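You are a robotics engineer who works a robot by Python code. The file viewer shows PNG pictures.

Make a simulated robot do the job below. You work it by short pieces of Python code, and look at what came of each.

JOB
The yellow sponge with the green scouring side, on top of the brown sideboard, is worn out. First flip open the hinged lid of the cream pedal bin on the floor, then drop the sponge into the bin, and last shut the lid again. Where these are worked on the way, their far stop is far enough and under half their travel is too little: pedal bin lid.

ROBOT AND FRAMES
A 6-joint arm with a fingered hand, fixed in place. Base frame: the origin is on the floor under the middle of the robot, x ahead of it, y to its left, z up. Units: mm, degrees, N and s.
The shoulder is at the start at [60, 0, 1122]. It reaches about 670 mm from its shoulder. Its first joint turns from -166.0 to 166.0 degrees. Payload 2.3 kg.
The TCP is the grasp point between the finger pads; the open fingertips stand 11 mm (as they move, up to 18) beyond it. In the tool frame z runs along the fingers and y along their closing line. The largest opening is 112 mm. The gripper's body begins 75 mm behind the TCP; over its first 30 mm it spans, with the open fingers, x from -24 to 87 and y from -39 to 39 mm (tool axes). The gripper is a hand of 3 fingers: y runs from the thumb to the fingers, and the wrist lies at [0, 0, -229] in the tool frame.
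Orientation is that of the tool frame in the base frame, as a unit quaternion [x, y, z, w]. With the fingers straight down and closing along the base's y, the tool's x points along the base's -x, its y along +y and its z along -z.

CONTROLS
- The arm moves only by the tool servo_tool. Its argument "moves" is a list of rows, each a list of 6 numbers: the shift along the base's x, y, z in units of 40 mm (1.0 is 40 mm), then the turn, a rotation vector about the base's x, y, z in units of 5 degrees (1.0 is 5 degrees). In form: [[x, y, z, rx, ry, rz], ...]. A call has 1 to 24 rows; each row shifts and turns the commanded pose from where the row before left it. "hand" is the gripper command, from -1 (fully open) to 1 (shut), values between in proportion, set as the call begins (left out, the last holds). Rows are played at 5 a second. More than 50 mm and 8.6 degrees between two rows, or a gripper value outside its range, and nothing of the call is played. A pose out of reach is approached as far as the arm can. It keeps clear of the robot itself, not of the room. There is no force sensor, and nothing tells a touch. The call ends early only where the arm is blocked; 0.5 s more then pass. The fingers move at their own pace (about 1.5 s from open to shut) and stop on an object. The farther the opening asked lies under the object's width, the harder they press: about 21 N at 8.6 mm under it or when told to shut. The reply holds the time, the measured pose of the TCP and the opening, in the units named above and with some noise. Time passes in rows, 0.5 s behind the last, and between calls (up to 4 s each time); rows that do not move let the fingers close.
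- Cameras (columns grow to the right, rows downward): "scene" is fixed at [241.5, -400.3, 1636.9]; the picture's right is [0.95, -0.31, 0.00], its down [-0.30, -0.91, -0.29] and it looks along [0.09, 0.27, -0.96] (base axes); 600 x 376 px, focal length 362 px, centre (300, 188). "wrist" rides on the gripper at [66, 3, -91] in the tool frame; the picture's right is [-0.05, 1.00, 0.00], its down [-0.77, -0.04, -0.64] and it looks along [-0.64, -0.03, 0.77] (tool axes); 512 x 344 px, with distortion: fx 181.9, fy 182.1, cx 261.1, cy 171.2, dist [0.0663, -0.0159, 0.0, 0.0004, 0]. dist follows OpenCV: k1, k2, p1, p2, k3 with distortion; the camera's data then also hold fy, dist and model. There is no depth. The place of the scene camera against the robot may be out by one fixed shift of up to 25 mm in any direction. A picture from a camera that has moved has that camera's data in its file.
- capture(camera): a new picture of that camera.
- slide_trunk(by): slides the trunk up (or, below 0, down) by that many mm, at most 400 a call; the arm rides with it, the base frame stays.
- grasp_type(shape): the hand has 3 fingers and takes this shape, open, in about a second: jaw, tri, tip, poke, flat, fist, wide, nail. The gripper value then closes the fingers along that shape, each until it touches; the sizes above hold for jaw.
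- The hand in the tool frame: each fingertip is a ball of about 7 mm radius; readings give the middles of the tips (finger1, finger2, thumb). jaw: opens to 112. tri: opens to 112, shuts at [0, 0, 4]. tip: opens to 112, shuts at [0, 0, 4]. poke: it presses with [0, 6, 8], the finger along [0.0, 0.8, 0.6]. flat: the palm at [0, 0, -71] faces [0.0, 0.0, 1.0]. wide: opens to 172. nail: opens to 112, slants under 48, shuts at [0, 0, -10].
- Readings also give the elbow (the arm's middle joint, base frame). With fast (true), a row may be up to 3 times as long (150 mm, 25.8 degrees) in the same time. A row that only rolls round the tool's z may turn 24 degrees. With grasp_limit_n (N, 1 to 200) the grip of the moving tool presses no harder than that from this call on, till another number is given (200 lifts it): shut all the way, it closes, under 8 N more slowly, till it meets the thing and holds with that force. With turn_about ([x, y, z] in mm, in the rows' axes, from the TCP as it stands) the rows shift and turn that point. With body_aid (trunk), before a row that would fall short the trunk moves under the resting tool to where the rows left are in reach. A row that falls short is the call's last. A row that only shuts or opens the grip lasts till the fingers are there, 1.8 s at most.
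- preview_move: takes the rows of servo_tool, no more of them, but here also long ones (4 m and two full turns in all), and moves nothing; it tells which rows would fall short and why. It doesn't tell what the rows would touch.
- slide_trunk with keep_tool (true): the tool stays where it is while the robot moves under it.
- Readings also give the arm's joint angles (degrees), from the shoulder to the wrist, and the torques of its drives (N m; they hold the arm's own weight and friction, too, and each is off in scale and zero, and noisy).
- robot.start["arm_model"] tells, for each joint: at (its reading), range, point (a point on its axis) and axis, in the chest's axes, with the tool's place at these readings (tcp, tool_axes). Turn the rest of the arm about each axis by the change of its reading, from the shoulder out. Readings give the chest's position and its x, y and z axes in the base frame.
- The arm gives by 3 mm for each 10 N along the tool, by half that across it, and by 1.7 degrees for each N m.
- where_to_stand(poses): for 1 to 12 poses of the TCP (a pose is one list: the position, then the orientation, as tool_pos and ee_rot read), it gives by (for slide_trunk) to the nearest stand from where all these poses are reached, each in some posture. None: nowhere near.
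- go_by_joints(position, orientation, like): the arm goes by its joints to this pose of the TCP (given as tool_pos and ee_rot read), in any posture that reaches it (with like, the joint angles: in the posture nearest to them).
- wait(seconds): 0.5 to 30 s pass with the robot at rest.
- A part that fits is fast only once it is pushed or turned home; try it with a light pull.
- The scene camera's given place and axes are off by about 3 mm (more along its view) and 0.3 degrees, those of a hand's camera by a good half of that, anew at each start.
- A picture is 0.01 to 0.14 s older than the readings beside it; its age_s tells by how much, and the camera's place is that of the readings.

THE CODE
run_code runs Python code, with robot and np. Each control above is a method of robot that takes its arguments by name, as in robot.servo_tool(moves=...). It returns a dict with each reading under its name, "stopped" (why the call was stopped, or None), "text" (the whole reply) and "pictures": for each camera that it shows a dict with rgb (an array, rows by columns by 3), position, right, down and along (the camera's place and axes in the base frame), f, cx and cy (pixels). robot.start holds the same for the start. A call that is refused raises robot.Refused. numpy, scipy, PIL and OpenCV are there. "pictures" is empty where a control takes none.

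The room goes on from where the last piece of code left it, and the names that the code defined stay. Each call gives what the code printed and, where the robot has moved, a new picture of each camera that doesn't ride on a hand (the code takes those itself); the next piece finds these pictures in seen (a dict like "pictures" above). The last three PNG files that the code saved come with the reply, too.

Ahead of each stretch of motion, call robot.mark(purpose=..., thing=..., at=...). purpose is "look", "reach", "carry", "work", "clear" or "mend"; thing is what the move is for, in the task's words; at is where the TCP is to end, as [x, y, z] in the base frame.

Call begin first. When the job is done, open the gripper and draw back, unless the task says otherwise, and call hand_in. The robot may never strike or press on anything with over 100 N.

Request:
begin()

```text
The code runs in /workdir/runs/start0.
t: 0.0
tool_pos: [253.3, -243.5, 1107.7]
ee_rot: [0.0, 1.0, -0.001, 0.0]
width: 112.0
shape: jaw
fingertips: [[10.6, 61.3, 5.3], [-10.6, 62.2, 4.4], [-0.3, -63.5, 3.2]]
joint angles: [51.6, 18.1, 0.0, 78.6, -30.8, 100.2, -172.4]
joint torques: [0.24, -4.9, -0.33, -2.5, 0.0, 0.07, 0.02]
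elbow: [122.1, -76.7, 1328.9]
trunk travel left (down, up): [-477.0, 113.0]
chest position: [-1.5, 0.9, 1121.6]
chest axes: [[1.0, 0.0004, 0.0008], [-0.0004, 1.0, -0.0004], [-0.0008, 0.0004, 1.0]]
at 0 s; pictures: scene
```

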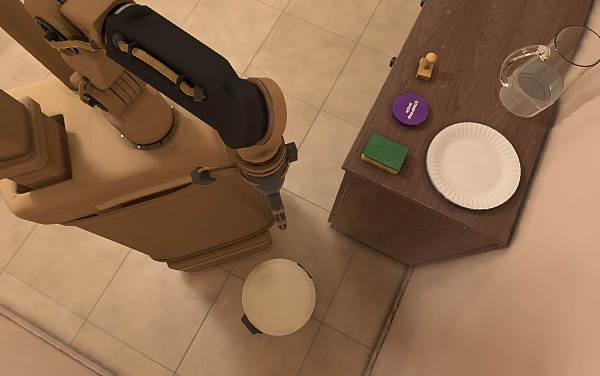

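```python
import pprint
s=robot.start
for k,v in s.items():
    if k not in('pictures',): print(k, v)
from PIL import Image
p=s['pictures']['scene']
print({k:v for k,v in p.items() if k!='rgb'})
im=Image.fromarray(p['rgb']); im.resize((1800,1128),Image.LANCZOS).save('scene.png')
im.crop((220,240,340,360)).resize((960,960),Image.BICUBIC).save('bin.png')
r=robot.capture(camera='wrist')
w=r['pictures']['wrist']
print({k:v for k,v in w.items() if k!='rgb'})
Image.fromarray(w['rgb']).resize((1536,1032),Image.LANCZOS).save('wrist.png')
```

```text
stopped None
text t: 0.0
tool_pos: [253.3, -243.5, 1107.7]
ee_rot: [0.0, 1.0, -0.001, 0.0]
width: 112.0
shape: jaw
fingertips: [[10.6, 61.3, 5.3], [-10.6, 62.2, 4.4], [-0.3, -63.5, 3.2]]
joint angles: [51.6, 18.1, 0.0, 78.6, -30.8, 100.2, -172.4]
joint torques: [0.24, -4.9, -0.33, -2.5, 0.0, 0.07, 0.02]
elbow: [122.1, -76.7, 1328.9]
trunk travel left (down, up): [-477.0, 113.0]
chest position: [-1.5, 0.9, 1121.6]
chest axes: [[1.0, 0.0004, 0.0008], [-0.0004, 1.0, -0.0004], [-0.0008, 0.0004, 1.0]]
t 0.0
tool_pos [253.3, -243.5, 1107.7]
ee_rot [0.0, 1.0, -0.001, 0.0]
width 112.0
shape jaw
fingertips [[10.6, 61.3, 5.3], [-10.6, 62.2, 4.4], [-0.3, -63.5, 3.2]]
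joint angles [51.6, 18.1, 0.0, 78.6, -30.8, 100.2, -172.4]
joint torques [0.24, -4.9, -0.33, -2.5, 0.0, 0.07, 0.02]
elbow [122.1, -76.7, 1328.9]
trunk travel left (down, up) [-477.0, 113.0]
chest position [-1.5, 0.9, 1121.6]
chest axes [[1.0, 0.0004, 0.0008], [-0.0004, 1.0, -0.0004], [-0.0008, 0.0004, 1.0]]
arm_model {'at': [51.56, 18.13, 0.0, 78.62, -30.82, 100.16, -172.39], 'range': [[-164.0, 164.0], [-84.0, 118.0], [0.0, 0.0], [2.0, 147.0], [-164.0, 164.0], [-164.0, 164.0], [-172.0, 172.0]], 'point': [[60.7, -0.4, -141.2], [60.9, -0.5, 0.1], [74.2, -17.2, 65.3], [123.0, -78.6, 208.1], [166.9, -134.0, 229.9], [255.6, -245.7, 212.9], [255.6, -245.6, 142.9]], 'axis': [[-0.0008, 0.0004, -1.0], [0.7832, 0.6217, -0.0003], [0.0, 0.0, 0.0], [0.7832, 0.6217, -0.0003], [0.6173, -0.7778, -0.1182], [0.8585, 0.1143, -0.5], [0.0002, 0.0005, -1.0]], 'slides': [False, False, False, False, False, False, False], 'tcp': [255.6, -245.6, -15.8], 'tool_axes': [[-1.0, 0.0007, -0.0002], [0.0007, 1.0, 0.0005], [0.0002, 0.0005, -1.0]]}
{'position': array([ 241.5, -400.3, 1636.9]), 'right': array([ 0.9504, -0.3109,  0.    ]), 'down': array([-0.2976, -0.9098, -0.2892]), 'along': array([ 0.0899,  0.2749, -0.9573]), 'f': 361.5, 'cx': 300.0, 'cy': 188.0, 'age_s': 0.07}
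{'position': array([ 187.4, -240.8, 1198. ]), 'right': array([ 4.620e-02,  9.989e-01, -2.000e-04]), 'down': array([ 0.7692, -0.0355,  0.6381]), 'along': array([ 0.6374, -0.0296, -0.77  ]), 'f': 181.9, 'cx': 261.1, 'cy': 171.2, 'fy': 182.1, 'dist': array([ 0.0663, -0.0159,  0.    ,  0.0004,  0.    ]), 'model': 'radial', 'age_s': 0.096}
at 0 s; pictures: scene.png, bin.png, wrist.png
```

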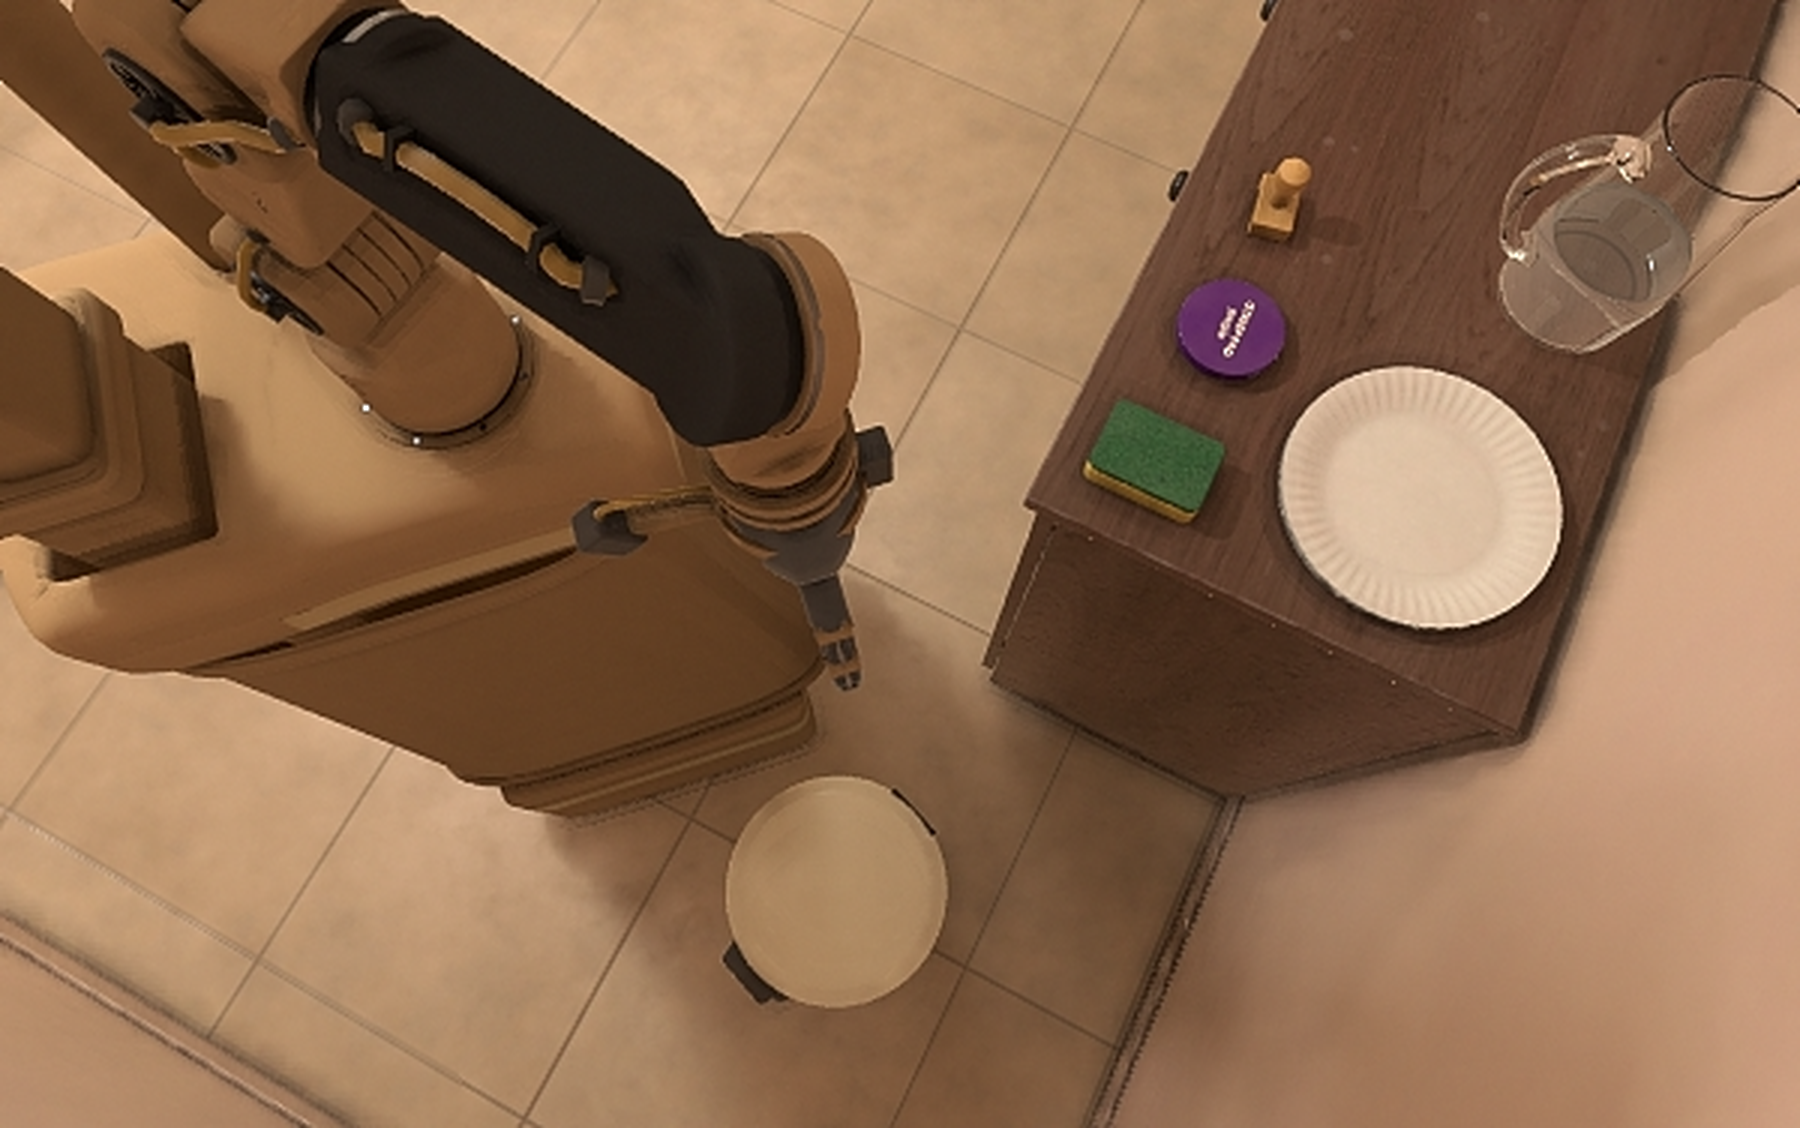

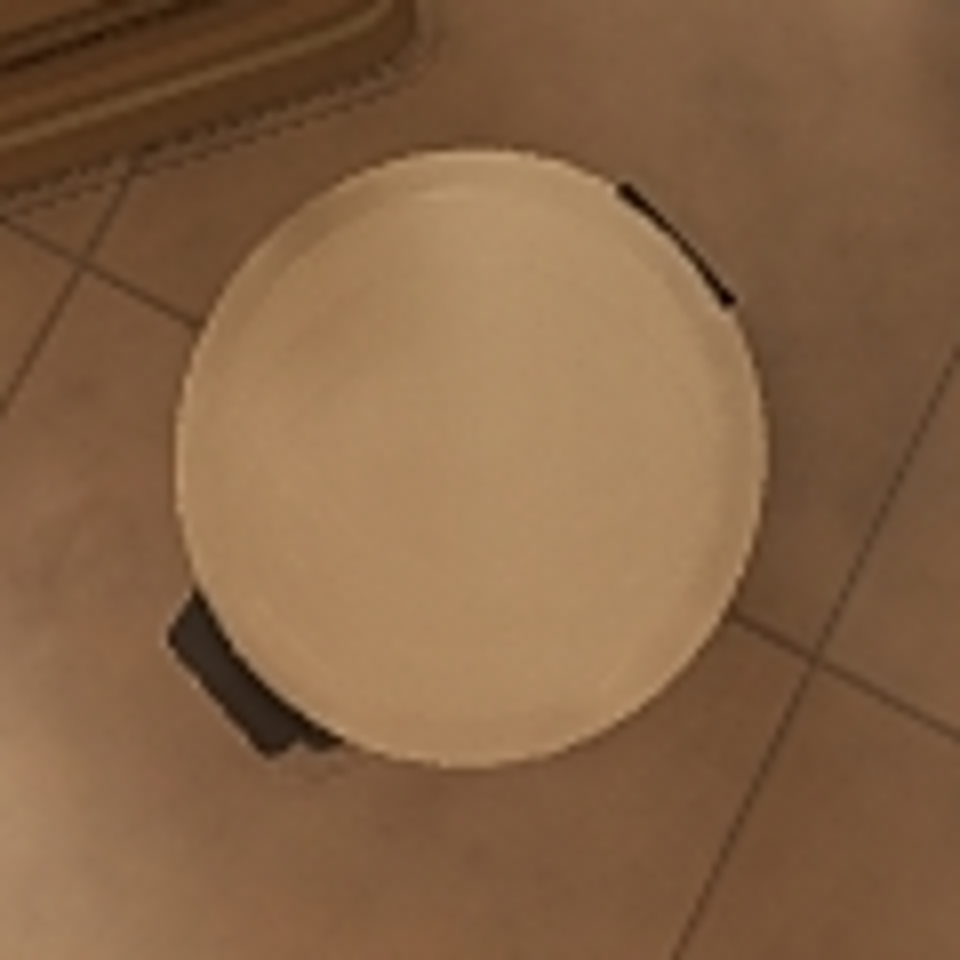

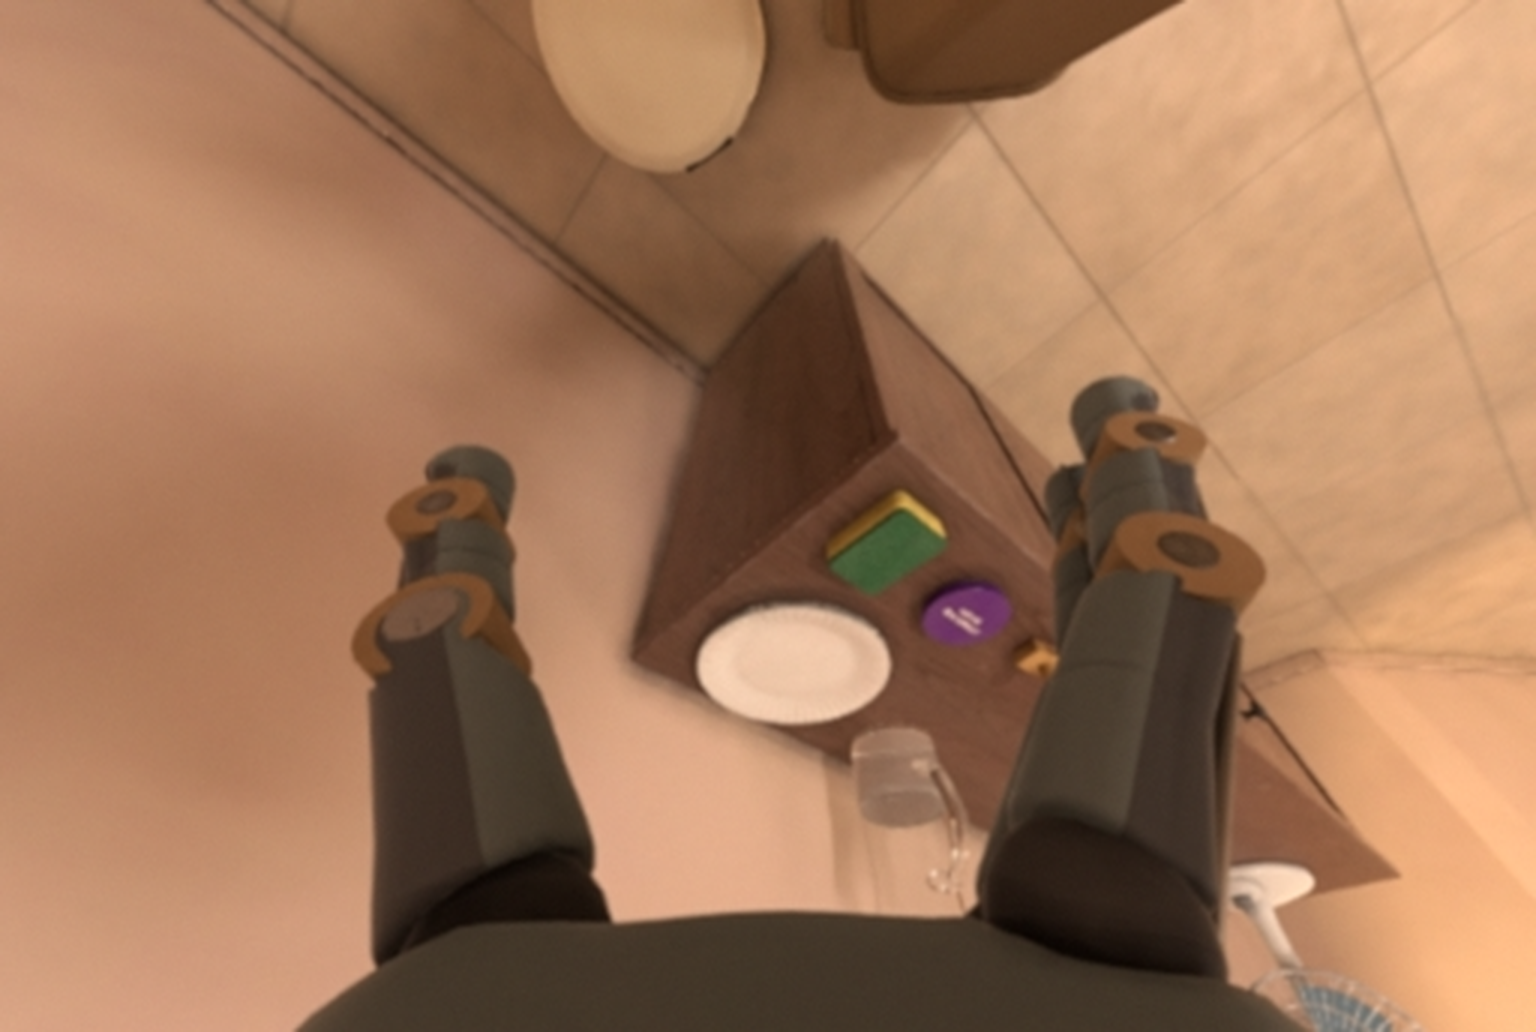

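```python
import cv2
from scipy.spatial.transform import Rotation as R
def ray(p,u,v):
    if 'dist' in p and p.get('dist') is not None:
        K=np.array([[p['f'],0,p['cx']],[0,p['fy'],p['cy']],[0,0,1]])
        x,y=cv2.undistortPointsIter(np.array([[[u,v]]],float),K,np.array(p['dist'],float),None,None,(3,100,1e-9))[0,0]
    else:
        x,y=(u-p['cx'])/p['f'],(v-p['cy'])/p['f']
    d=np.array(p['along'])+x*np.array(p['right'])+y*np.array(p['down'])
    return np.array(p['position'],float),d/np.linalg.norm(d)
def proj(p,X):
    X=np.atleast_2d(X)-np.array(p['position'])
    c=np.stack([X@p['right'],X@p['down'],X@p['along']],1)
    x,y=c[:,0]/c[:,2],c[:,1]/c[:,2]
    if 'dist' in p and p.get('dist') is not None:
        k1,k2,p1,p2,k3=p['dist']; r2=x*x+y*y; rad=1+k1*r2+k2*r2**2+k3*r2**3
        x,y=x*rad+2*p1*x*y+p2*(r2+2*x*x), y*rad+p1*(r2+2*y*y)+2*p2*x*y
        return np.stack([p['f']*x+p['cx'],p['fy']*y+p['cy']],1)
    return np.stack([p['f']*x+p['cx'],p['f']*y+p['cy']],1)
def onz(p,u,v,z):
    o,d=ray(p,u,v); return o+d*(z-o[2])/d[2]
def tri(*obs):
    A=np.zeros((3,3));b=np.zeros(3);rs=[]
    for p,u,v in obs:
        o,d=ray(p,u,v);M=np.eye(3)-np.outer(d,d);A+=M;b+=M@o;rs.append((o,M))
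    X=np.linalg.solve(A,b)
    return X.round(1),[round(float(np.linalg.norm(M@(X-o))),1) for o,M in rs]
S0=s['pictures']['scene']; W0=w
def up(u,v,k=3): return (u+.5)/k-.5,(v+.5)/k-.5
def T(a,b): return tri((S0,*up(*a)),(W0,*up(*b)))
print('sb corner',T((1028,502),(897,433)))
print('sb corner2',T((1526,738),(632,660)))
print('sb foot',T((988,672),(830,238)))
print('purple',T((1233,327),(967,616)))
print('sponge', T((1087,457),(903,508)),T((1195,512),(828,562)),T((1226,445),(872,596)),T((1120,397),(947,540)))
print('dark',T((893,789),(733,139)),T((935,833),(688,170)))
print('tile',T((1075,730),(770,290)), T((963,967),(612,148)))
for z in (0,300,400,450,500):
    print(z,[onz(S0,*up(*q),z).round() for q in [(837,891),(726,891),(948,891),(893,789),(935,833),(723,958),(762,1003)]])
def crop(p,box,k,name):
    im=Image.fromarray(p['rgb']).crop(box); im.resize((im.width*k,im.height*k),Image.BICUBIC).save(name)
a=S0['rgb'][300:350,230:280].astype(float); a=np.clip((a/140)**0.7*255,0,255).astype(np.uint8)
Image.fromarray(a).resize((1000,1000),Image.BICUBIC).save('a.png')
crop(W0,(160,0,300,90),8,'b.png')
```

```text
sb corner (array([ 431.9, -151.1,  806.6]), [7.9, 7.9])
sb corner2 (array([ 727.6, -443.6,  807.1]), [3.0, 3.0])
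sb foot (array([ 439.4, -167.5,  163.1]), [9.1, 9.1])
purple (array([646.5, -63.1, 823.3]), [7.5, 7.5])
sponge (array([ 478.2, -146.4,  849.5]), [10.4, 10.4]) (array([ 542.9, -210.2,  843.7]), [7.7, 7.7]) (array([ 587.1, -167.5,  846.5]), [8.2, 8.2]) (array([ 527.9, -100.6,  835. ]), [9.9, 9.9])
dark (array([ 262.9, -299. ,  465.5]), [3.6, 3.6]) (array([ 291.3, -355.3,  448.1]), [3.8, 3.8])
tile (array([ 530.5, -276.8,  130.2]), [10.0, 10.0]) (array([ 289.7, -508.8,  185.1]), [2.1, 2.1])
0 [array([ 154., -369.,    0.]), array([   2., -319.,    0.]), array([ 307., -419.,    0.]), array([ 276., -257.,    0.]), array([ 315., -336.,    0.]), array([ -27., -406.,    0.]), array([  10., -481.,    0.])]
300 [array([ 170., -375.,  300.]), array([  46., -334.,  300.]), array([ 295., -416.,  300.]), array([ 270., -283.,  300.]), array([ 301., -348.,  300.]), array([  23., -405.,  300.]), array([  52., -466.,  300.])]
400 [array([ 176., -377.,  400.]), array([  60., -339.,  400.]), array([ 291., -415.,  400.]), array([ 268., -292.,  400.]), array([ 297., -352.,  400.]), array([  39., -405.,  400.]), array([  66., -461.,  400.])]
450 [array([ 178., -378.,  450.]), array([  68., -342.,  450.]), array([ 289., -414.,  450.]), array([ 266., -296.,  450.]), array([ 295., -354.,  450.]), array([  47., -405.,  450.]), array([  73., -459.,  450.])]
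500 [array([ 181., -379.,  500.]), array([  75., -344.,  500.]), array([ 287., -413.,  500.]), array([ 265., -301.,  500.]), array([ 293., -356.,  500.]), array([  55., -404.,  500.]), array([  81., -456.,  500.])]
at 0 s; pictures: a.png, b.png
```

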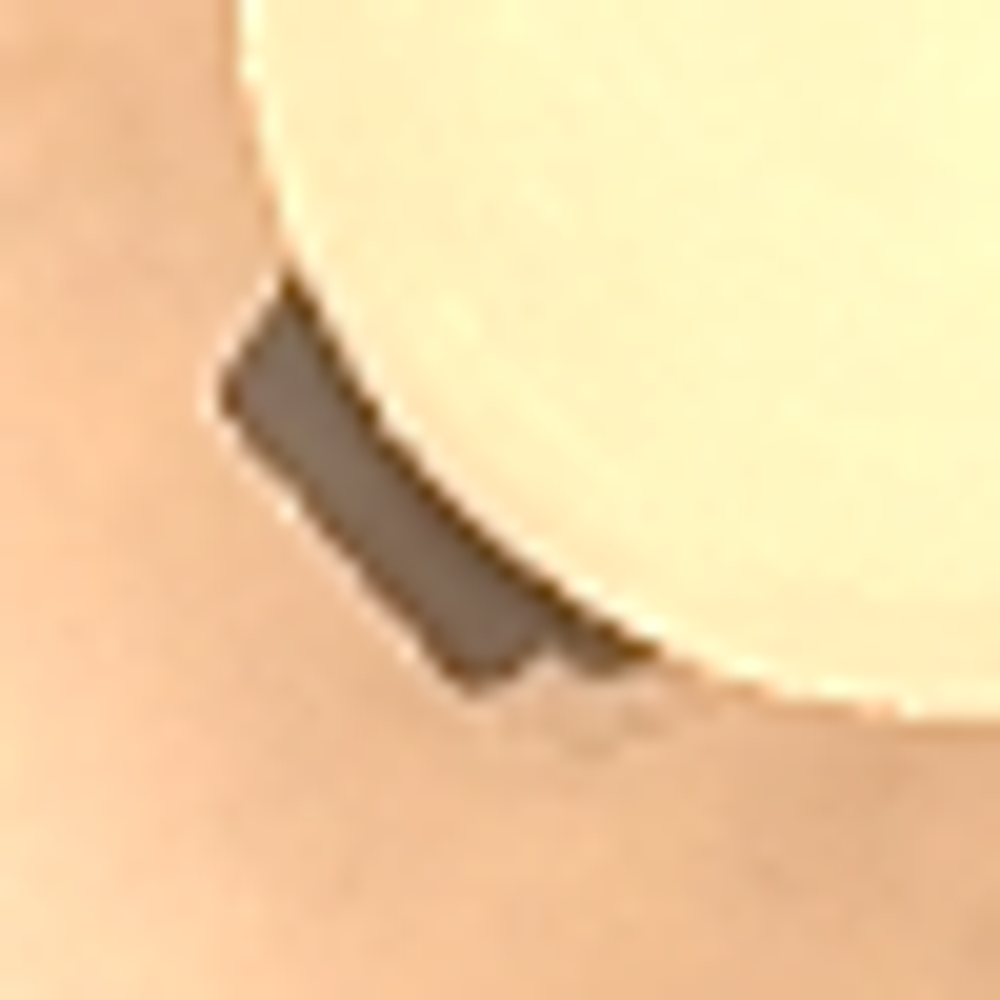

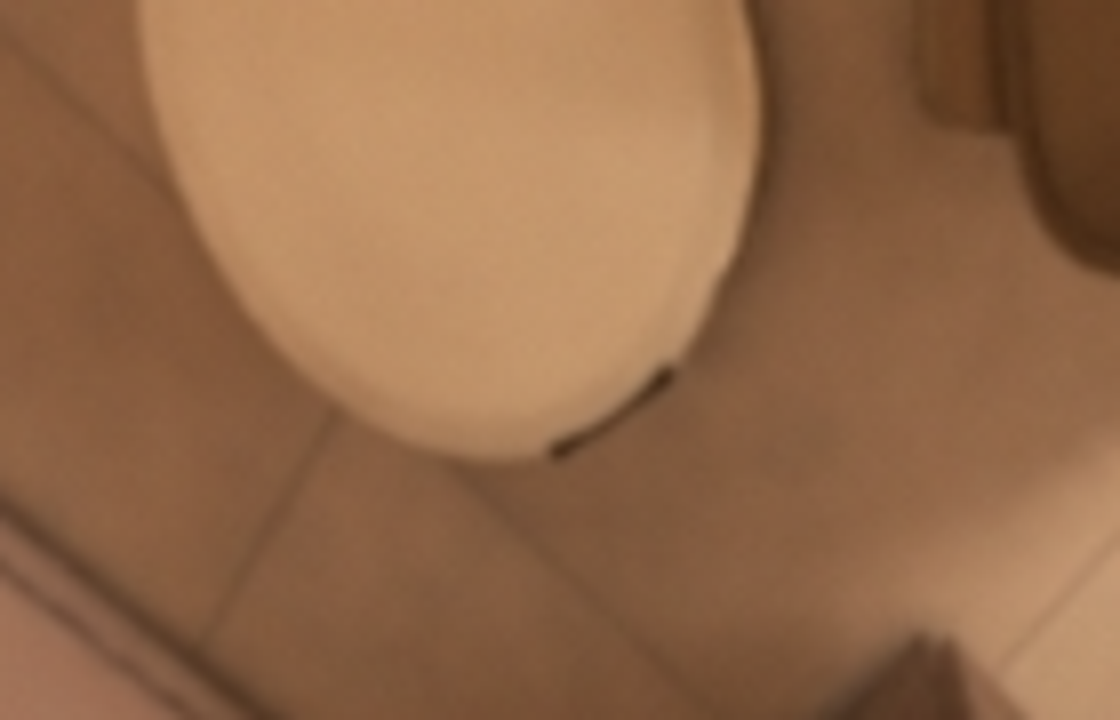

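```python
print(proj(S0,[[253.6,-307,1104.5],[243,-182,1103],[264,-182,1103],[187.4,-240.8,1198],[60,0,980]]))
crop(S0,(180,130,320,250),8,'a.png')
# floor ortho maps from both cameras
def ortho(p,z,x0,x1,y0,y1,res=1.5):
    xs=np.arange(x0,x1,res); ys=np.arange(y1,y0,-res)
    X,Y=np.meshgrid(xs,ys); P=np.stack([X.ravel(),Y.ravel(),np.full(X.size,z)],1)
    uv=proj(p,P).astype(np.float32)
    c=(P-p['position']); 
    bad=(c@p['along'])/np.linalg.norm(c,axis=1)<0.45
    uv[bad]=-100
    return cv2.remap(p['rgb'],uv[:,0].reshape(X.shape),uv[:,1].reshape(X.shape),cv2.INTER_CUBIC)
def enh(a):
    g=cv2.cvtColor(a,cv2.COLOR_RGB2GRAY).astype(float)+5
    return np.clip(128+600*(cv2.GaussianBlur(g,(0,0),1.5)/cv2.GaussianBlur(g,(0,0),10)-1),0,255).astype(np.uint8)
A=ortho(S0,0,-300,1100,-900,900,2);B=ortho(W0,0,-300,1100,-900,900,2)
Image.fromarray(np.hstack([A,B])).save('b.png')
Image.fromarray(np.dstack([enh(A),enh(B),enh(B)])).resize((1400,1800)).save('c.png')
```

```text
[[288.20134557 232.13243572]
 [257.95265905 159.74318742]
 [270.67973286 155.89438925]
 [220.47475127 186.3599272 ]
 [151.43743912 127.86320222]]
at 0 s; pictures: a.png, b.png, c.png
```

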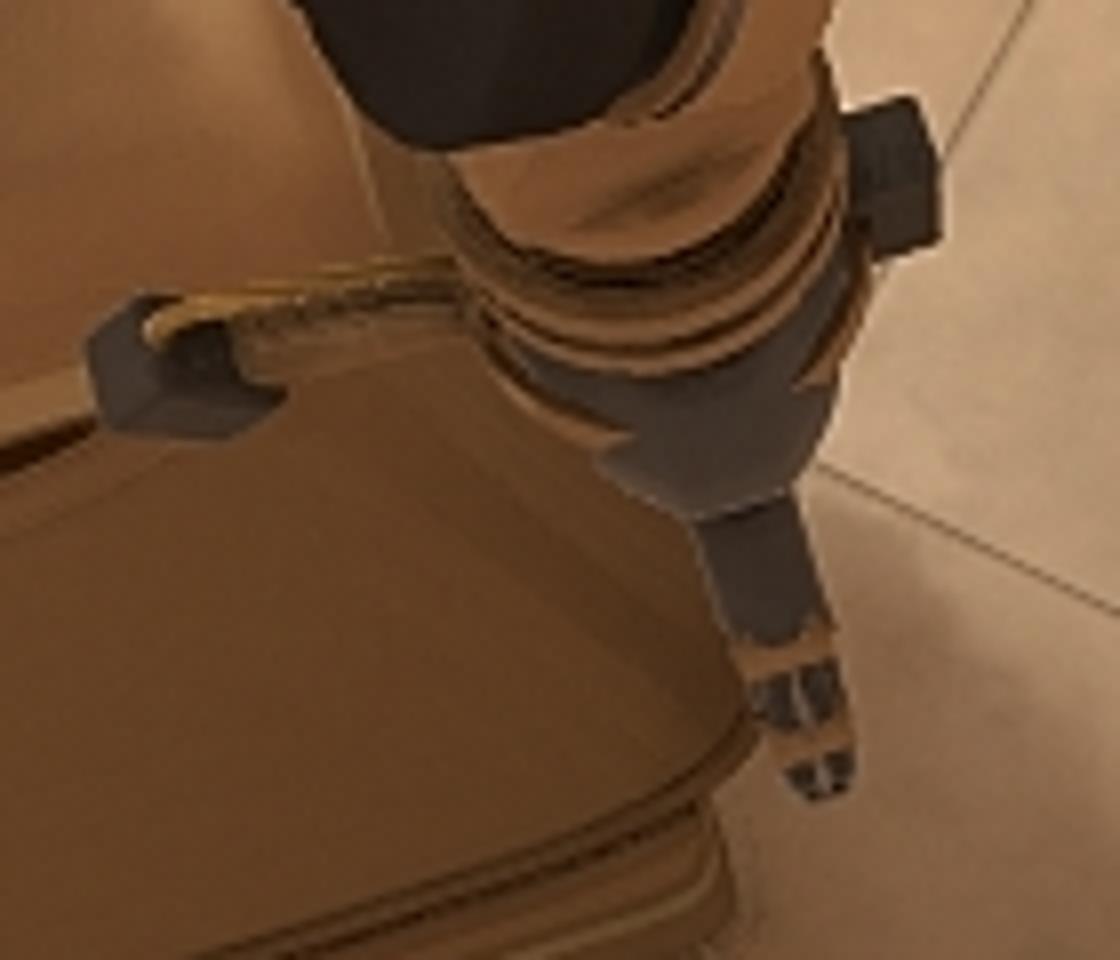

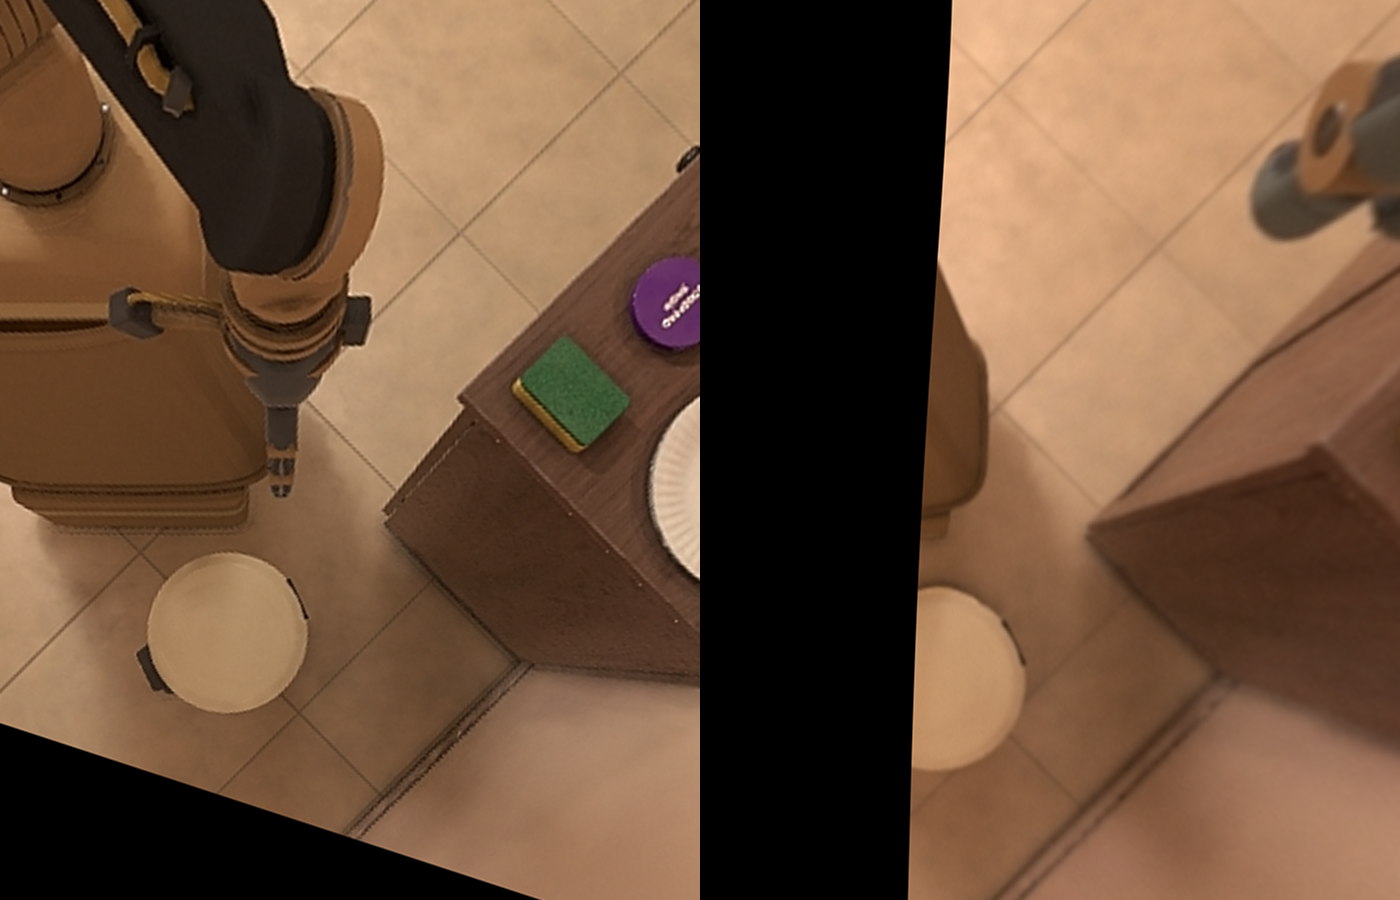

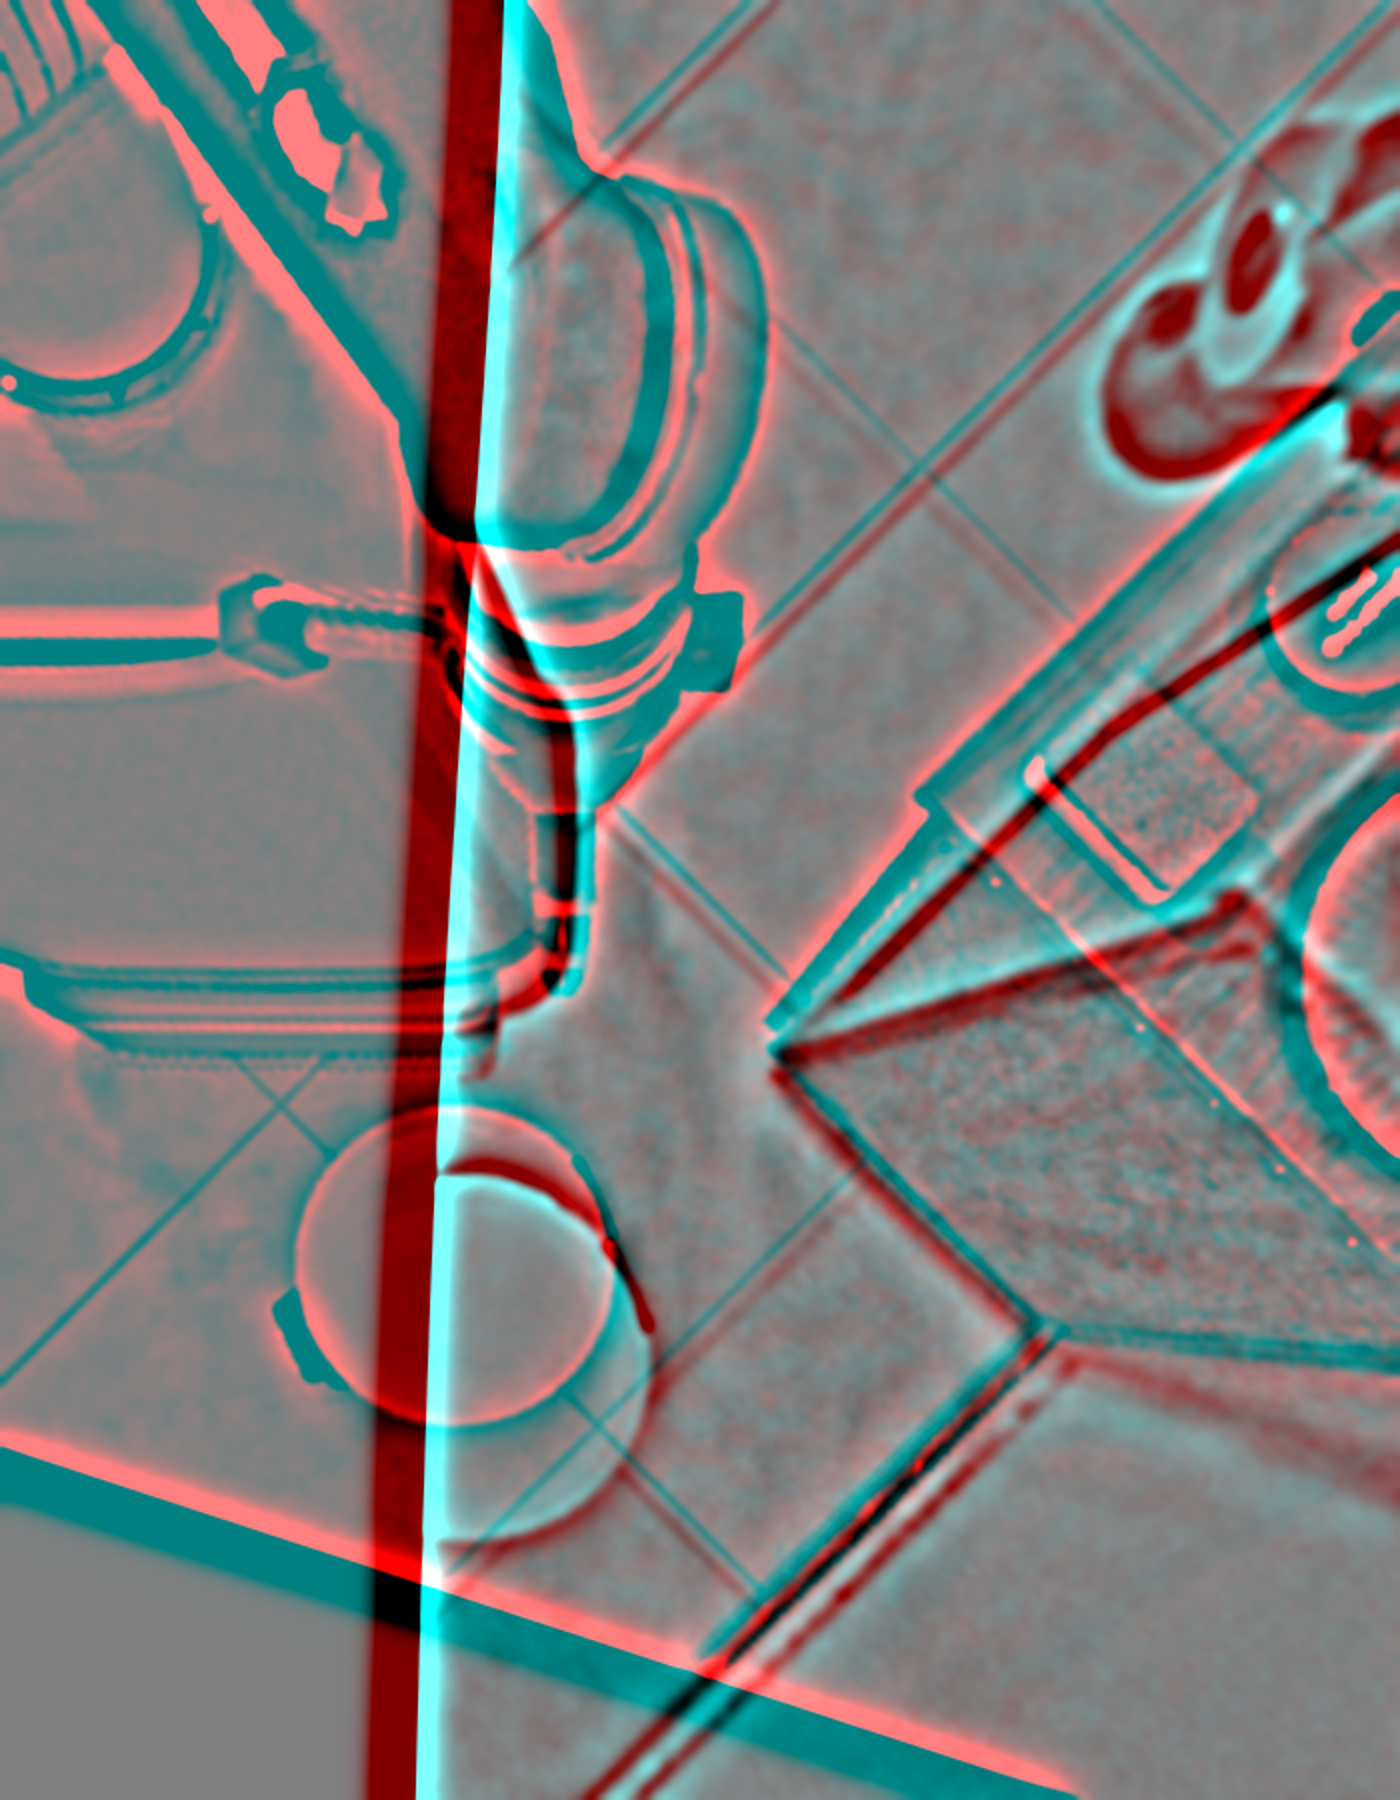

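```python
from scipy.optimize import least_squares
AM=s['arm_model']; q0=np.array(AM['at']); PT=np.array(AM['point']); AX=np.array(AM['axis']); RG=np.array(AM['range'])
CH0=np.array(s['chest position']); CA=np.array(s['chest axes']).T
TA=np.array(AM['tool_axes']).T; TCP0=np.array(AM['tcp'])
JI=[0,1,3,4,5,6]
def fk(q,chz):
    Rm=np.eye(3);t=np.zeros(3);pts=[]
    for i in JI:
        pts.append(Rm@PT[i]+t)
        Ri=R.from_rotvec(AX[i]/np.linalg.norm(AX[i])*np.radians(q[i]-q0[i])).as_matrix()
        t=Rm@(PT[i]-Ri@PT[i])+t; Rm=Rm@Ri
    ch=np.array([CH0[0],CH0[1],chz])
    return CA@(Rm@TCP0+t)+ch, CA@Rm@TA, [CA@p+ch for p in pts]
def ik(P,Rm,chz,qi):
    def f(x):
        q=np.zeros(7);q[JI]=x;p,r,_=fk(q,chz)
        return np.r_[p-P,200*R.from_matrix(r@Rm.T).as_rotvec()]
    sol=least_squares(f,np.array(qi,float)[JI],method='lm')
    q=np.zeros(7);q[JI]=sol.x
    return q,np.linalg.norm(sol.fun)
def frame(psi,phi,roll=0):
    psi,phi=np.radians([psi,phi])
    z=np.array([np.cos(phi)*np.cos(psi),np.cos(phi)*np.sin(psi),-np.sin(phi)])
    x=np.array([np.sin(psi),-np.cos(psi),0]); y=np.cross(z,x)
    return np.stack([x,y,z],1)@R.from_euler('z',roll,degrees=True).as_matrix()
def interp(P0,R0,P1,R1,n):
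    rv=R.from_matrix(R1@R0.T).as_rotvec()
    return [(P0+(P1-P0)*k/n,R.from_rotvec(rv*k/n).as_matrix()@R0) for k in range(1,n+1)]
np.set_printoptions(suppress=True,precision=1,linewidth=160)
P0=np.array(s['tool_pos']);R0=R.from_quat(s['ee_rot']).as_matrix()
H=np.array([292,-338,390.]); fv=np.array([-.9,-.43,0]);fv/=np.linalg.norm(fv); av=np.array([fv[1],-fv[0],0]); Z=np.array([0,0,1.])
tab=H+255*fv
for psi,phi in [(-40,10),(-35,20),(-25,30),(-45,20)]:
    Rg=frame(psi,phi); q=q0.copy(); print('psi,phi',psi,phi)
    for k,(P,Rm) in enumerate(interp(P0-[0,0,470],R0,tab,Rg,8)):
        q,e=ik(P,Rm,652,q)
        if k%2: print('  ',P,q,round(e,1))
    for th in range(0,111,5):
        Rr=R.from_rotvec(av*np.radians(th)).as_matrix()
        P=H+Rr@(tab-H); q,e=ik(P,Rr@Rg,652,q)
        if th%20==0 or th==110: print(th,P,q,round(e,1),fk(q,652)[2][4])
```

```text
psi,phi -40 10
   [ 205.5 -294.6  575.8] [  64.9    6.1    0.   116.    -8.4   43.6 -178.6] 0.0
   [ 157.6 -345.7  513.9] [  87.3   18.3    0.   134.1  104.4   26.  -311.1] 0.0
   [ 109.8 -396.8  451.9] [ 108.6   52.6    0.   118.3   96.2   66.6 -361. ] 0.0
   [  61.9 -447.9  390. ] [ 119.3   94.5    0.    58.7   68.1   90.9 -359.8] 0.0
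0 [  61.9 -447.9  390. ] [ 119.3   94.5    0.    58.7   68.1   90.9 -359.8] 0.0 [-110.6 -303.1  429.6]
20 [  75.8 -441.3  477.2] [ 115.7   62.1    0.    96.8   78.9   79.  -379.7] 0.0 [ -79.4 -288.2  546.3]
40 [ 115.7 -422.2  553.9] [ 105.9   34.2    0.   121.5   96.6   63.8 -392.7] 0.0 [ -14.1 -257.   644.1]
60 [ 177.  -393.   610.8] [  85.2   11.     0.   135.6  129.8   40.7 -408.8] 0.0 [  77.4 -213.2  711.3]
80 [ 252.  -357.1  641.1] [  52.5    3.3    0.   135.4  210.4   31.6 -478.7] 0.0 [ 184.3 -162.2  739.8]
100 [ 332.  -318.9  641.1] [  25.3   16.8    0.   121.   242.9   58.8 -526. ] 0.0 [ 293.4 -110.1  726. ]
110 [ 370.7 -300.4  629.6] [  16.8   28.     0.   109.8  246.2   71.  -540. ] 0.0 [344.7 -85.6 703.7]
psi,phi -35 20
   [ 205.5 -294.6  575.8] [  65.6    8.     0.   112.5   -8.5   48.4 -183. ] 0.0
   [ 157.6 -345.7  513.9] [  87.2   18.8    0.   127.9   75.7   24.2 -283.6] 0.0
   [ 109.8 -396.8  451.9] [ 107.1   48.7    0.   113.7   87.5   55.5 -345.1] 0.0
   [  61.9 -447.9  390. ] [ 118.1   88.     0.    59.5   61.    82.4 -349. ] 0.0
0 [  61.9 -447.9  390. ] [ 118.1   88.     0.    59.5   61.    82.4 -349. ] 0.0 [-114.2 -324.6  468.1]
20 [  75.8 -441.3  477.2] [ 113.1   55.     0.    96.9   75.1   65.1 -365.1] 0.0 [ -70.4 -303.7  586.7]
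40 [ 115.7 -422.2  553.9] [ 101.    27.2    0.   119.6   94.9   44.6 -374.7] 0.0 [   7.3 -266.6  681.7]
60 [ 177.  -393.   610.8] [  77.     7.1    0.   130.   147.    15.7 -406.9] 0.0 [ 109.6 -217.7  741.4]
80 [ 252.  -357.1  641.1] [  44.7    6.1    0.   125.4  253.1   36.5 -519.5] 0.0 [ 224.3 -162.9  758.8]
100 [ 332.  -318.9  641.1] [  21.5   24.     0.   107.4  256.3   70.8 -544.8] 0.0 [ 337.3 -108.9  731.6]
110 [ 370.7 -300.4  629.6] [  14.4   36.7    0.    94.1  254.    84.1 -556.8] 0.0 [389.  -84.3 702.2]
psi,phi -25 30
   [ 205.5 -294.6  575.8] [  66.7   10.1    0.   108.9   -8.    53.6 -189.3] 0.0
   [ 157.6 -345.7  513.9] [  87.7   21.1    0.   120.    47.7   30.7 -263.6] 0.0
   [ 109.8 -396.8  451.9] [ 105.8   48.1    0.   103.8   66.1   51.3 -324.3] 0.0
   [  61.9 -447.9  390. ] [ 115.9   89.4    0.    43.    42.1   84.1 -332.9] 0.0
0 [  61.9 -447.9  390. ] [ 115.9   89.4    0.    43.    42.1   84.1 -332.9] 0.0 [-117.7 -364.2  504.2]
20 [  75.8 -441.3  477.2] [ 109.7   52.1    0.    87.4   54.9   58.1 -341.8] 0.0 [ -61.7 -337.4  627.6]
40 [ 115.7 -422.2  553.9] [  95.9   24.8    0.   109.1   60.3   32.2 -333.1] 0.0 [  29.  -294.1  722.4]
60 [ 177.  -393.   610.8] [  70.7    8.7    0.   116.4  -26.3   14.7 -233.1] 0.0 [ 143.6 -239.5  777. ]
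80 [ 252.  -357.1  641.1] [  40.9   12.7    0.   108.5  -78.    51.8 -198.4] 0.0 [ 268.  -180.   784.9]
100 [ 332.  -318.9  641.1] [  20.6   34.     0.    86.1  -93.4   86.7 -211. ] 0.0 [ 387.4 -123.   745.2]
110 [ 370.7 -300.4  629.6] [  14.4   49.     0.    68.5 -101.7  102.1 -223.8] 0.0 [440.6 -97.5 708.8]
psi,phi -45 20
   [ 205.5 -294.6  575.8] [  63.9    8.     0.   112.5  -12.1   48.4 -176.8] 0.0
   [ 157.6 -345.7  513.9] [  83.6   17.3    0.   130.3   87.1   17.2 -285.2] 0.0
   [ 109.8 -396.8  451.9] [ 104.    46.3    0.   121.2  104.5   53.8 -353.8] 0.0
   [  61.9 -447.9  390. ] [ 116.8   81.6    0.    78.2   78.5   76.7 -360.4] 0.0
0 [  61.9 -447.9  390. ] [ 116.8   81.6    0.    78.2   78.5   76.7 -360.4] 0.0 [ -90.1 -295.9  468.1]
20 [  75.8 -441.3  477.2] [ 111.3   53.     0.   108.4   94.5   65.8 -379.8] 0.0 [ -48.2 -275.9  575.1]
40 [ 115.7 -422.2  553.9] [  98.3   27.5    0.   128.9  119.6   51.7 -397.5] 0.0 [  24.2 -241.3  659.7]
60 [ 177.  -393.   610.8] [  73.3    9.1    0.   138.1  171.    35.9 -434.9] 0.0 [ 118.4 -196.3  711.8]
80 [ 252.  -357.1  641.1] [  41.9    9.2    0.   132.8  227.7   50.5 -495.5] 0.0 [ 222.9 -146.4  725.1]
100 [ 332.  -318.9  641.1] [  20.2   26.2    0.   115.1  240.3   76.9 -527.9] 0.0 [325.3 -97.5 698. ]
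110 [ 370.7 -300.4  629.6] [  13.7   37.9    0.   102.7  240.6   87.6 -541.5] 0.0 [371.7 -75.3 670.1]
at 0 s; pictures: none, as the robot has not moved
```

```python
def wrap(q): return (np.array(q)+180)%360-180
def allik(P,Rm,chz):
    out=[]
    az=-np.degrees(np.arctan2(*( (P-229*Rm[:,2]-[60,0,0])[[1,0]])))
    for q5 in(-120,0,120):
        for q6 in(-80,80):
            for q7 in(-120,0,120):
                q,e=ik(P,Rm,chz,[az,45,0,90,q5,q6,q7]); q=wrap(q)
                if e<.5 and q[3]>0 and abs(q[0]-az)<20 and not any(np.abs(wrap(q-o)).max()<1 for o in out): out.append(q)
    return sorted(out,key=lambda q:-q[5])
for psi,phi in [(-45,10),(-35,20),(-25,30),(-20,45),(-35,35)]:
    Rg=frame(psi,phi); print('psi,phi',psi,phi)
    for th in (0,20,40,60,80,100,110):
        Rr=R.from_rotvec(av*np.radians(th)).as_matrix()
        P=H+Rr@(tab-H); print(th,*allik(P,Rr@Rg,652))
print('sponge')
for yaw in (-135,-45,45,135):
  for chz in (900,1000,1122):
    Rm=R.from_euler('z',yaw,degrees=True).as_matrix()@R0
    print(yaw,chz,*allik(np.array([535,-165,800.]),Rm,chz))
```

```text
psi,phi -45 10
0 [118.5  91.1   0.   68.8  75.9  89.3  -6.4] [ 118.5   91.1    0.    68.9  -51.5  -89.3 -133.8]
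20 [114.7  61.5   0.  102.5  86.7  80.4 -26.9] [ 114.7   61.5    0.   102.5  -47.5  -80.4 -161. ]
40 [104.7  35.    0.  126.  105.1  68.3 -42.2] [104.7  35.    0.  126.  -37.4 -68.3 175.3]
60 [ 83.5  12.7   0.  139.6 139.2  49.8 -61.2] [ 83.5  12.7   0.  139.6 -14.7 -49.7 145. ]
80 [  51.1    5.6    0.   139.1 -158.8   43.4 -113.6] [ 51.2   5.6   0.  139.1  43.7 -43.3  88.9]
100 [  24.8   18.5    0.   124.8 -127.6   64.4 -157.2] [ 24.8  18.5   0.  124.9  87.4 -64.3  57.7]
110 [  16.5   29.2    0.   113.9 -122.7   74.6 -172. ] [ 16.6  29.1   0.  114.   98.9 -74.5  49.6]
psi,phi -35 20
0 [118.1  88.    0.   59.5  61.   82.4  11. ] [ 118.1   88.     0.    59.6  -71.7  -82.4 -121.7]
20 [113.1  55.    0.   96.9  75.1  65.1  -5.1] [ 113.1   55.     0.    96.9  -69.5  -65.1 -149.7]
40 [101.   27.2   0.  119.6  94.9  44.6 -14.7] [ 101.    27.2    0.   119.6  -61.9  -44.6 -171.5]
60 [ 77.    7.1   0.  130.  147.   15.7 -46.9] [ 77.    7.1   0.  129.9 -25.2 -15.6 141.1]
80 [  44.7    6.1    0.   125.4 -106.9   36.5 -159.5] [ 44.8   6.1   0.  125.5  91.9 -36.5  39.3]
100 [  21.5   24.     0.   107.4 -103.7   70.8  175.2] [ 21.5  24.    0.  107.4 115.4 -70.7  34.3]
110 [  14.4   36.7    0.    94.1 -106.    84.1  163.2] [ 14.4  36.7   0.   94.1 122.6 -84.1  31.8]
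psi,phi -25 30
0 [115.9  89.4   0.   43.   42.1  84.1  27.1] [ 115.9   89.4    0.    43.1  -89.3  -84.1 -104.4]
20 [109.7  52.1   0.   87.4  54.9  58.1  18.2] [ 109.7   52.1    0.    87.5  -94.1  -58.1 -130.8]
40 [ 95.9  24.8   0.  109.1  60.3  32.2  26.9] [  95.9   24.8    0.   109.1 -103.3  -32.2 -136.6]
60 [ 70.7   8.7   0.  116.4 -26.3  14.7 126.9] [ 70.7   8.6   0.  116.4 161.  -14.7 -45.7]
80 [ 40.9  12.7   0.  108.5 -78.   51.8 161.6] [ 40.9  12.7   0.  108.5 129.3 -51.8   8.9]
100 [ 20.6  34.    0.   86.1 -93.4  86.7 149. ] [ 20.6  33.9   0.   86.2 137.2 -86.7  19.5]
110 [  14.4   49.     0.    68.5 -101.7  102.1  136.2] [  14.4   49.     0.    68.5  141.8 -102.1   19.8]
psi,phi -20 45
0 [110.8  83.3   0.   42.   28.3  78.5  40.7] [ 110.8   83.2    0.    42.1 -107.3  -78.4  -94.9]
20 [102.5  47.7   0.   83.4  34.   48.8  45.3] [ 102.5   47.7    0.    83.4 -120.4  -48.8 -109.2]
40 [ 86.   24.5   0.  100.8   7.9  29.6  83.2] [  86.    24.5    0.   100.8 -157.   -29.6  -81.8]
60 [ 60.6  15.8   0.  102.7 -52.2  43.5 139.4] [ 60.6  15.7   0.  102.8 150.4 -43.5 -18. ]
80 [ 35.7  26.1   0.   89.4 -80.2  78.7 145.2] [ 35.7  26.    0.   89.4 144.4 -78.7   9.8]
100 [  19.8   52.4    0.    57.5 -103.5  114.1  124.1] [  19.8   52.3    0.    57.6  151.8 -114.1   19.5]
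110
psi,phi -35 35
0 [113.9  75.9   0.   69.9  58.8  65.3  24.1] [ 113.9   75.9    0.    69.9  -85.6  -65.3 -120.4]
20 [106.4  45.4   0.  101.1  75.6  43.9  13.2] [ 106.3   45.4    0.   101.1  -81.6  -43.9 -143.9]
40 [ 90.4  21.    0.  118.7  98.   17.7   6.2] [  90.3   21.     0.   118.7  -73.2  -17.6 -164.8]
60 [  63.5    8.8    0.   122.7  -93.9   20.7 -158.8] [ 63.5   8.7   0.  122.8  96.5 -20.7  31.6]
80 [  35.8   16.3    0.   112.4  -95.9   61.1 -177.5] [ 35.8  16.3   0.  112.4 117.  -61.1  35.4]
100 [  18.2   38.1    0.    89.3 -105.2   93.2  161.8] [ 18.2  38.1   0.   89.3 130.6 -93.2  37.6]
110 [  12.9   52.6    0.    72.2 -112.5  106.9  147.4] [  12.9   52.6    0.    72.3  135.5 -106.9   35.4]
sponge
-135 900
-135 1000
-135 1122
-45 900
-45 1000
-45 1122
45 900
45 1000
45 1122
135 900
135 1000
135 1122
at 0 s; pictures: none, as the robot has not moved
```

```python
Rg=frame(-28,28)
tab0=np.array([62,-448,390.])
Ppre=tab0-110*Rg[:,2]+[0,0,470+10]
sol=allik(Ppre,Rg,1121.6); print(Ppre,sol)
qg=sol[0]
for k in np.linspace(0,1,9):
    p,r,pts=fk(q0+(qg-q0)*k,1121.6); print(p,r[:,2].round(2)*100,pts[2],pts[4],p+r@[66,3,-91])
print(robot.where_to_stand(poses=[list(map(float,tab0))+R.from_matrix(Rg).as_quat().tolist()]))
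```

```text
[ -23.8 -402.4  921.6] [array([130.3,  75.3,   0. ,  57.7,  32.6,  95.2,  17.9]), array([ 130.3,   75.3,    0. ,   57.7,  -90. ,  -95.2, -104.7])]
[ 254.2 -244.6 1106.1] [   0.    0. -100.] [ 121.4  -77.6 1329.8] [ 254.  -244.6 1334.8] [ 188.1 -241.6 1197. ]
[ 240.2 -267.8 1077.8] [  8.  12. -99.] [ 119.1 -109.1 1315.8] [ 221.1 -296.1 1303.9] [ 180.  -239.1 1168.3]
[ 222.1 -292.  1051.5] [ 21.  21. -96.] [ 107.  -139.6 1298.8] [ 175.  -339.8 1270.2] [ 182.5 -249.  1147.6]
[ 198.7 -317.1 1027.1] [ 35.  24. -90.] [  85.5 -166.3 1279. ] [ 117.8 -372.3 1233.8] [ 183.3 -279.2 1131.9]
[ 169.1 -342.  1004.4] [ 51.  21. -83.] [  56.3 -186.6 1256.8] [  53.  -390.9 1195.3] [ 167.3 -327.8 1115.9]
[ 132.3 -365.3  983. ] [ 65.  12. -75.] [  21.5 -198.4 1232.5] [ -15.7 -393.7 1155. ] [ 123.8 -382.7 1093.8]
[  87.6 -384.9  962.4] [ 75.  -2. -66.] [ -16.3 -200.5 1206.5] [ -83.9 -380.2 1113.5] [  51.9 -426.  1060.8]
[  35.3 -398.2  942.1] [ 80. -21. -57.] [ -54.  -192.2 1179.1] [-147.4 -350.9 1071.3] [ -37.7 -441.6 1015.9]
[ -23.8 -402.4  921.6] [ 78. -41. -47.] [ -88.8 -174.1 1150.9] [-202.1 -307.6 1028.9] [-126.9 -422.3  961.7]
{'stopped': None, 'text': 'by: None', 'by': None, 'pictures': {}}
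at 0 s; pictures: scene
```

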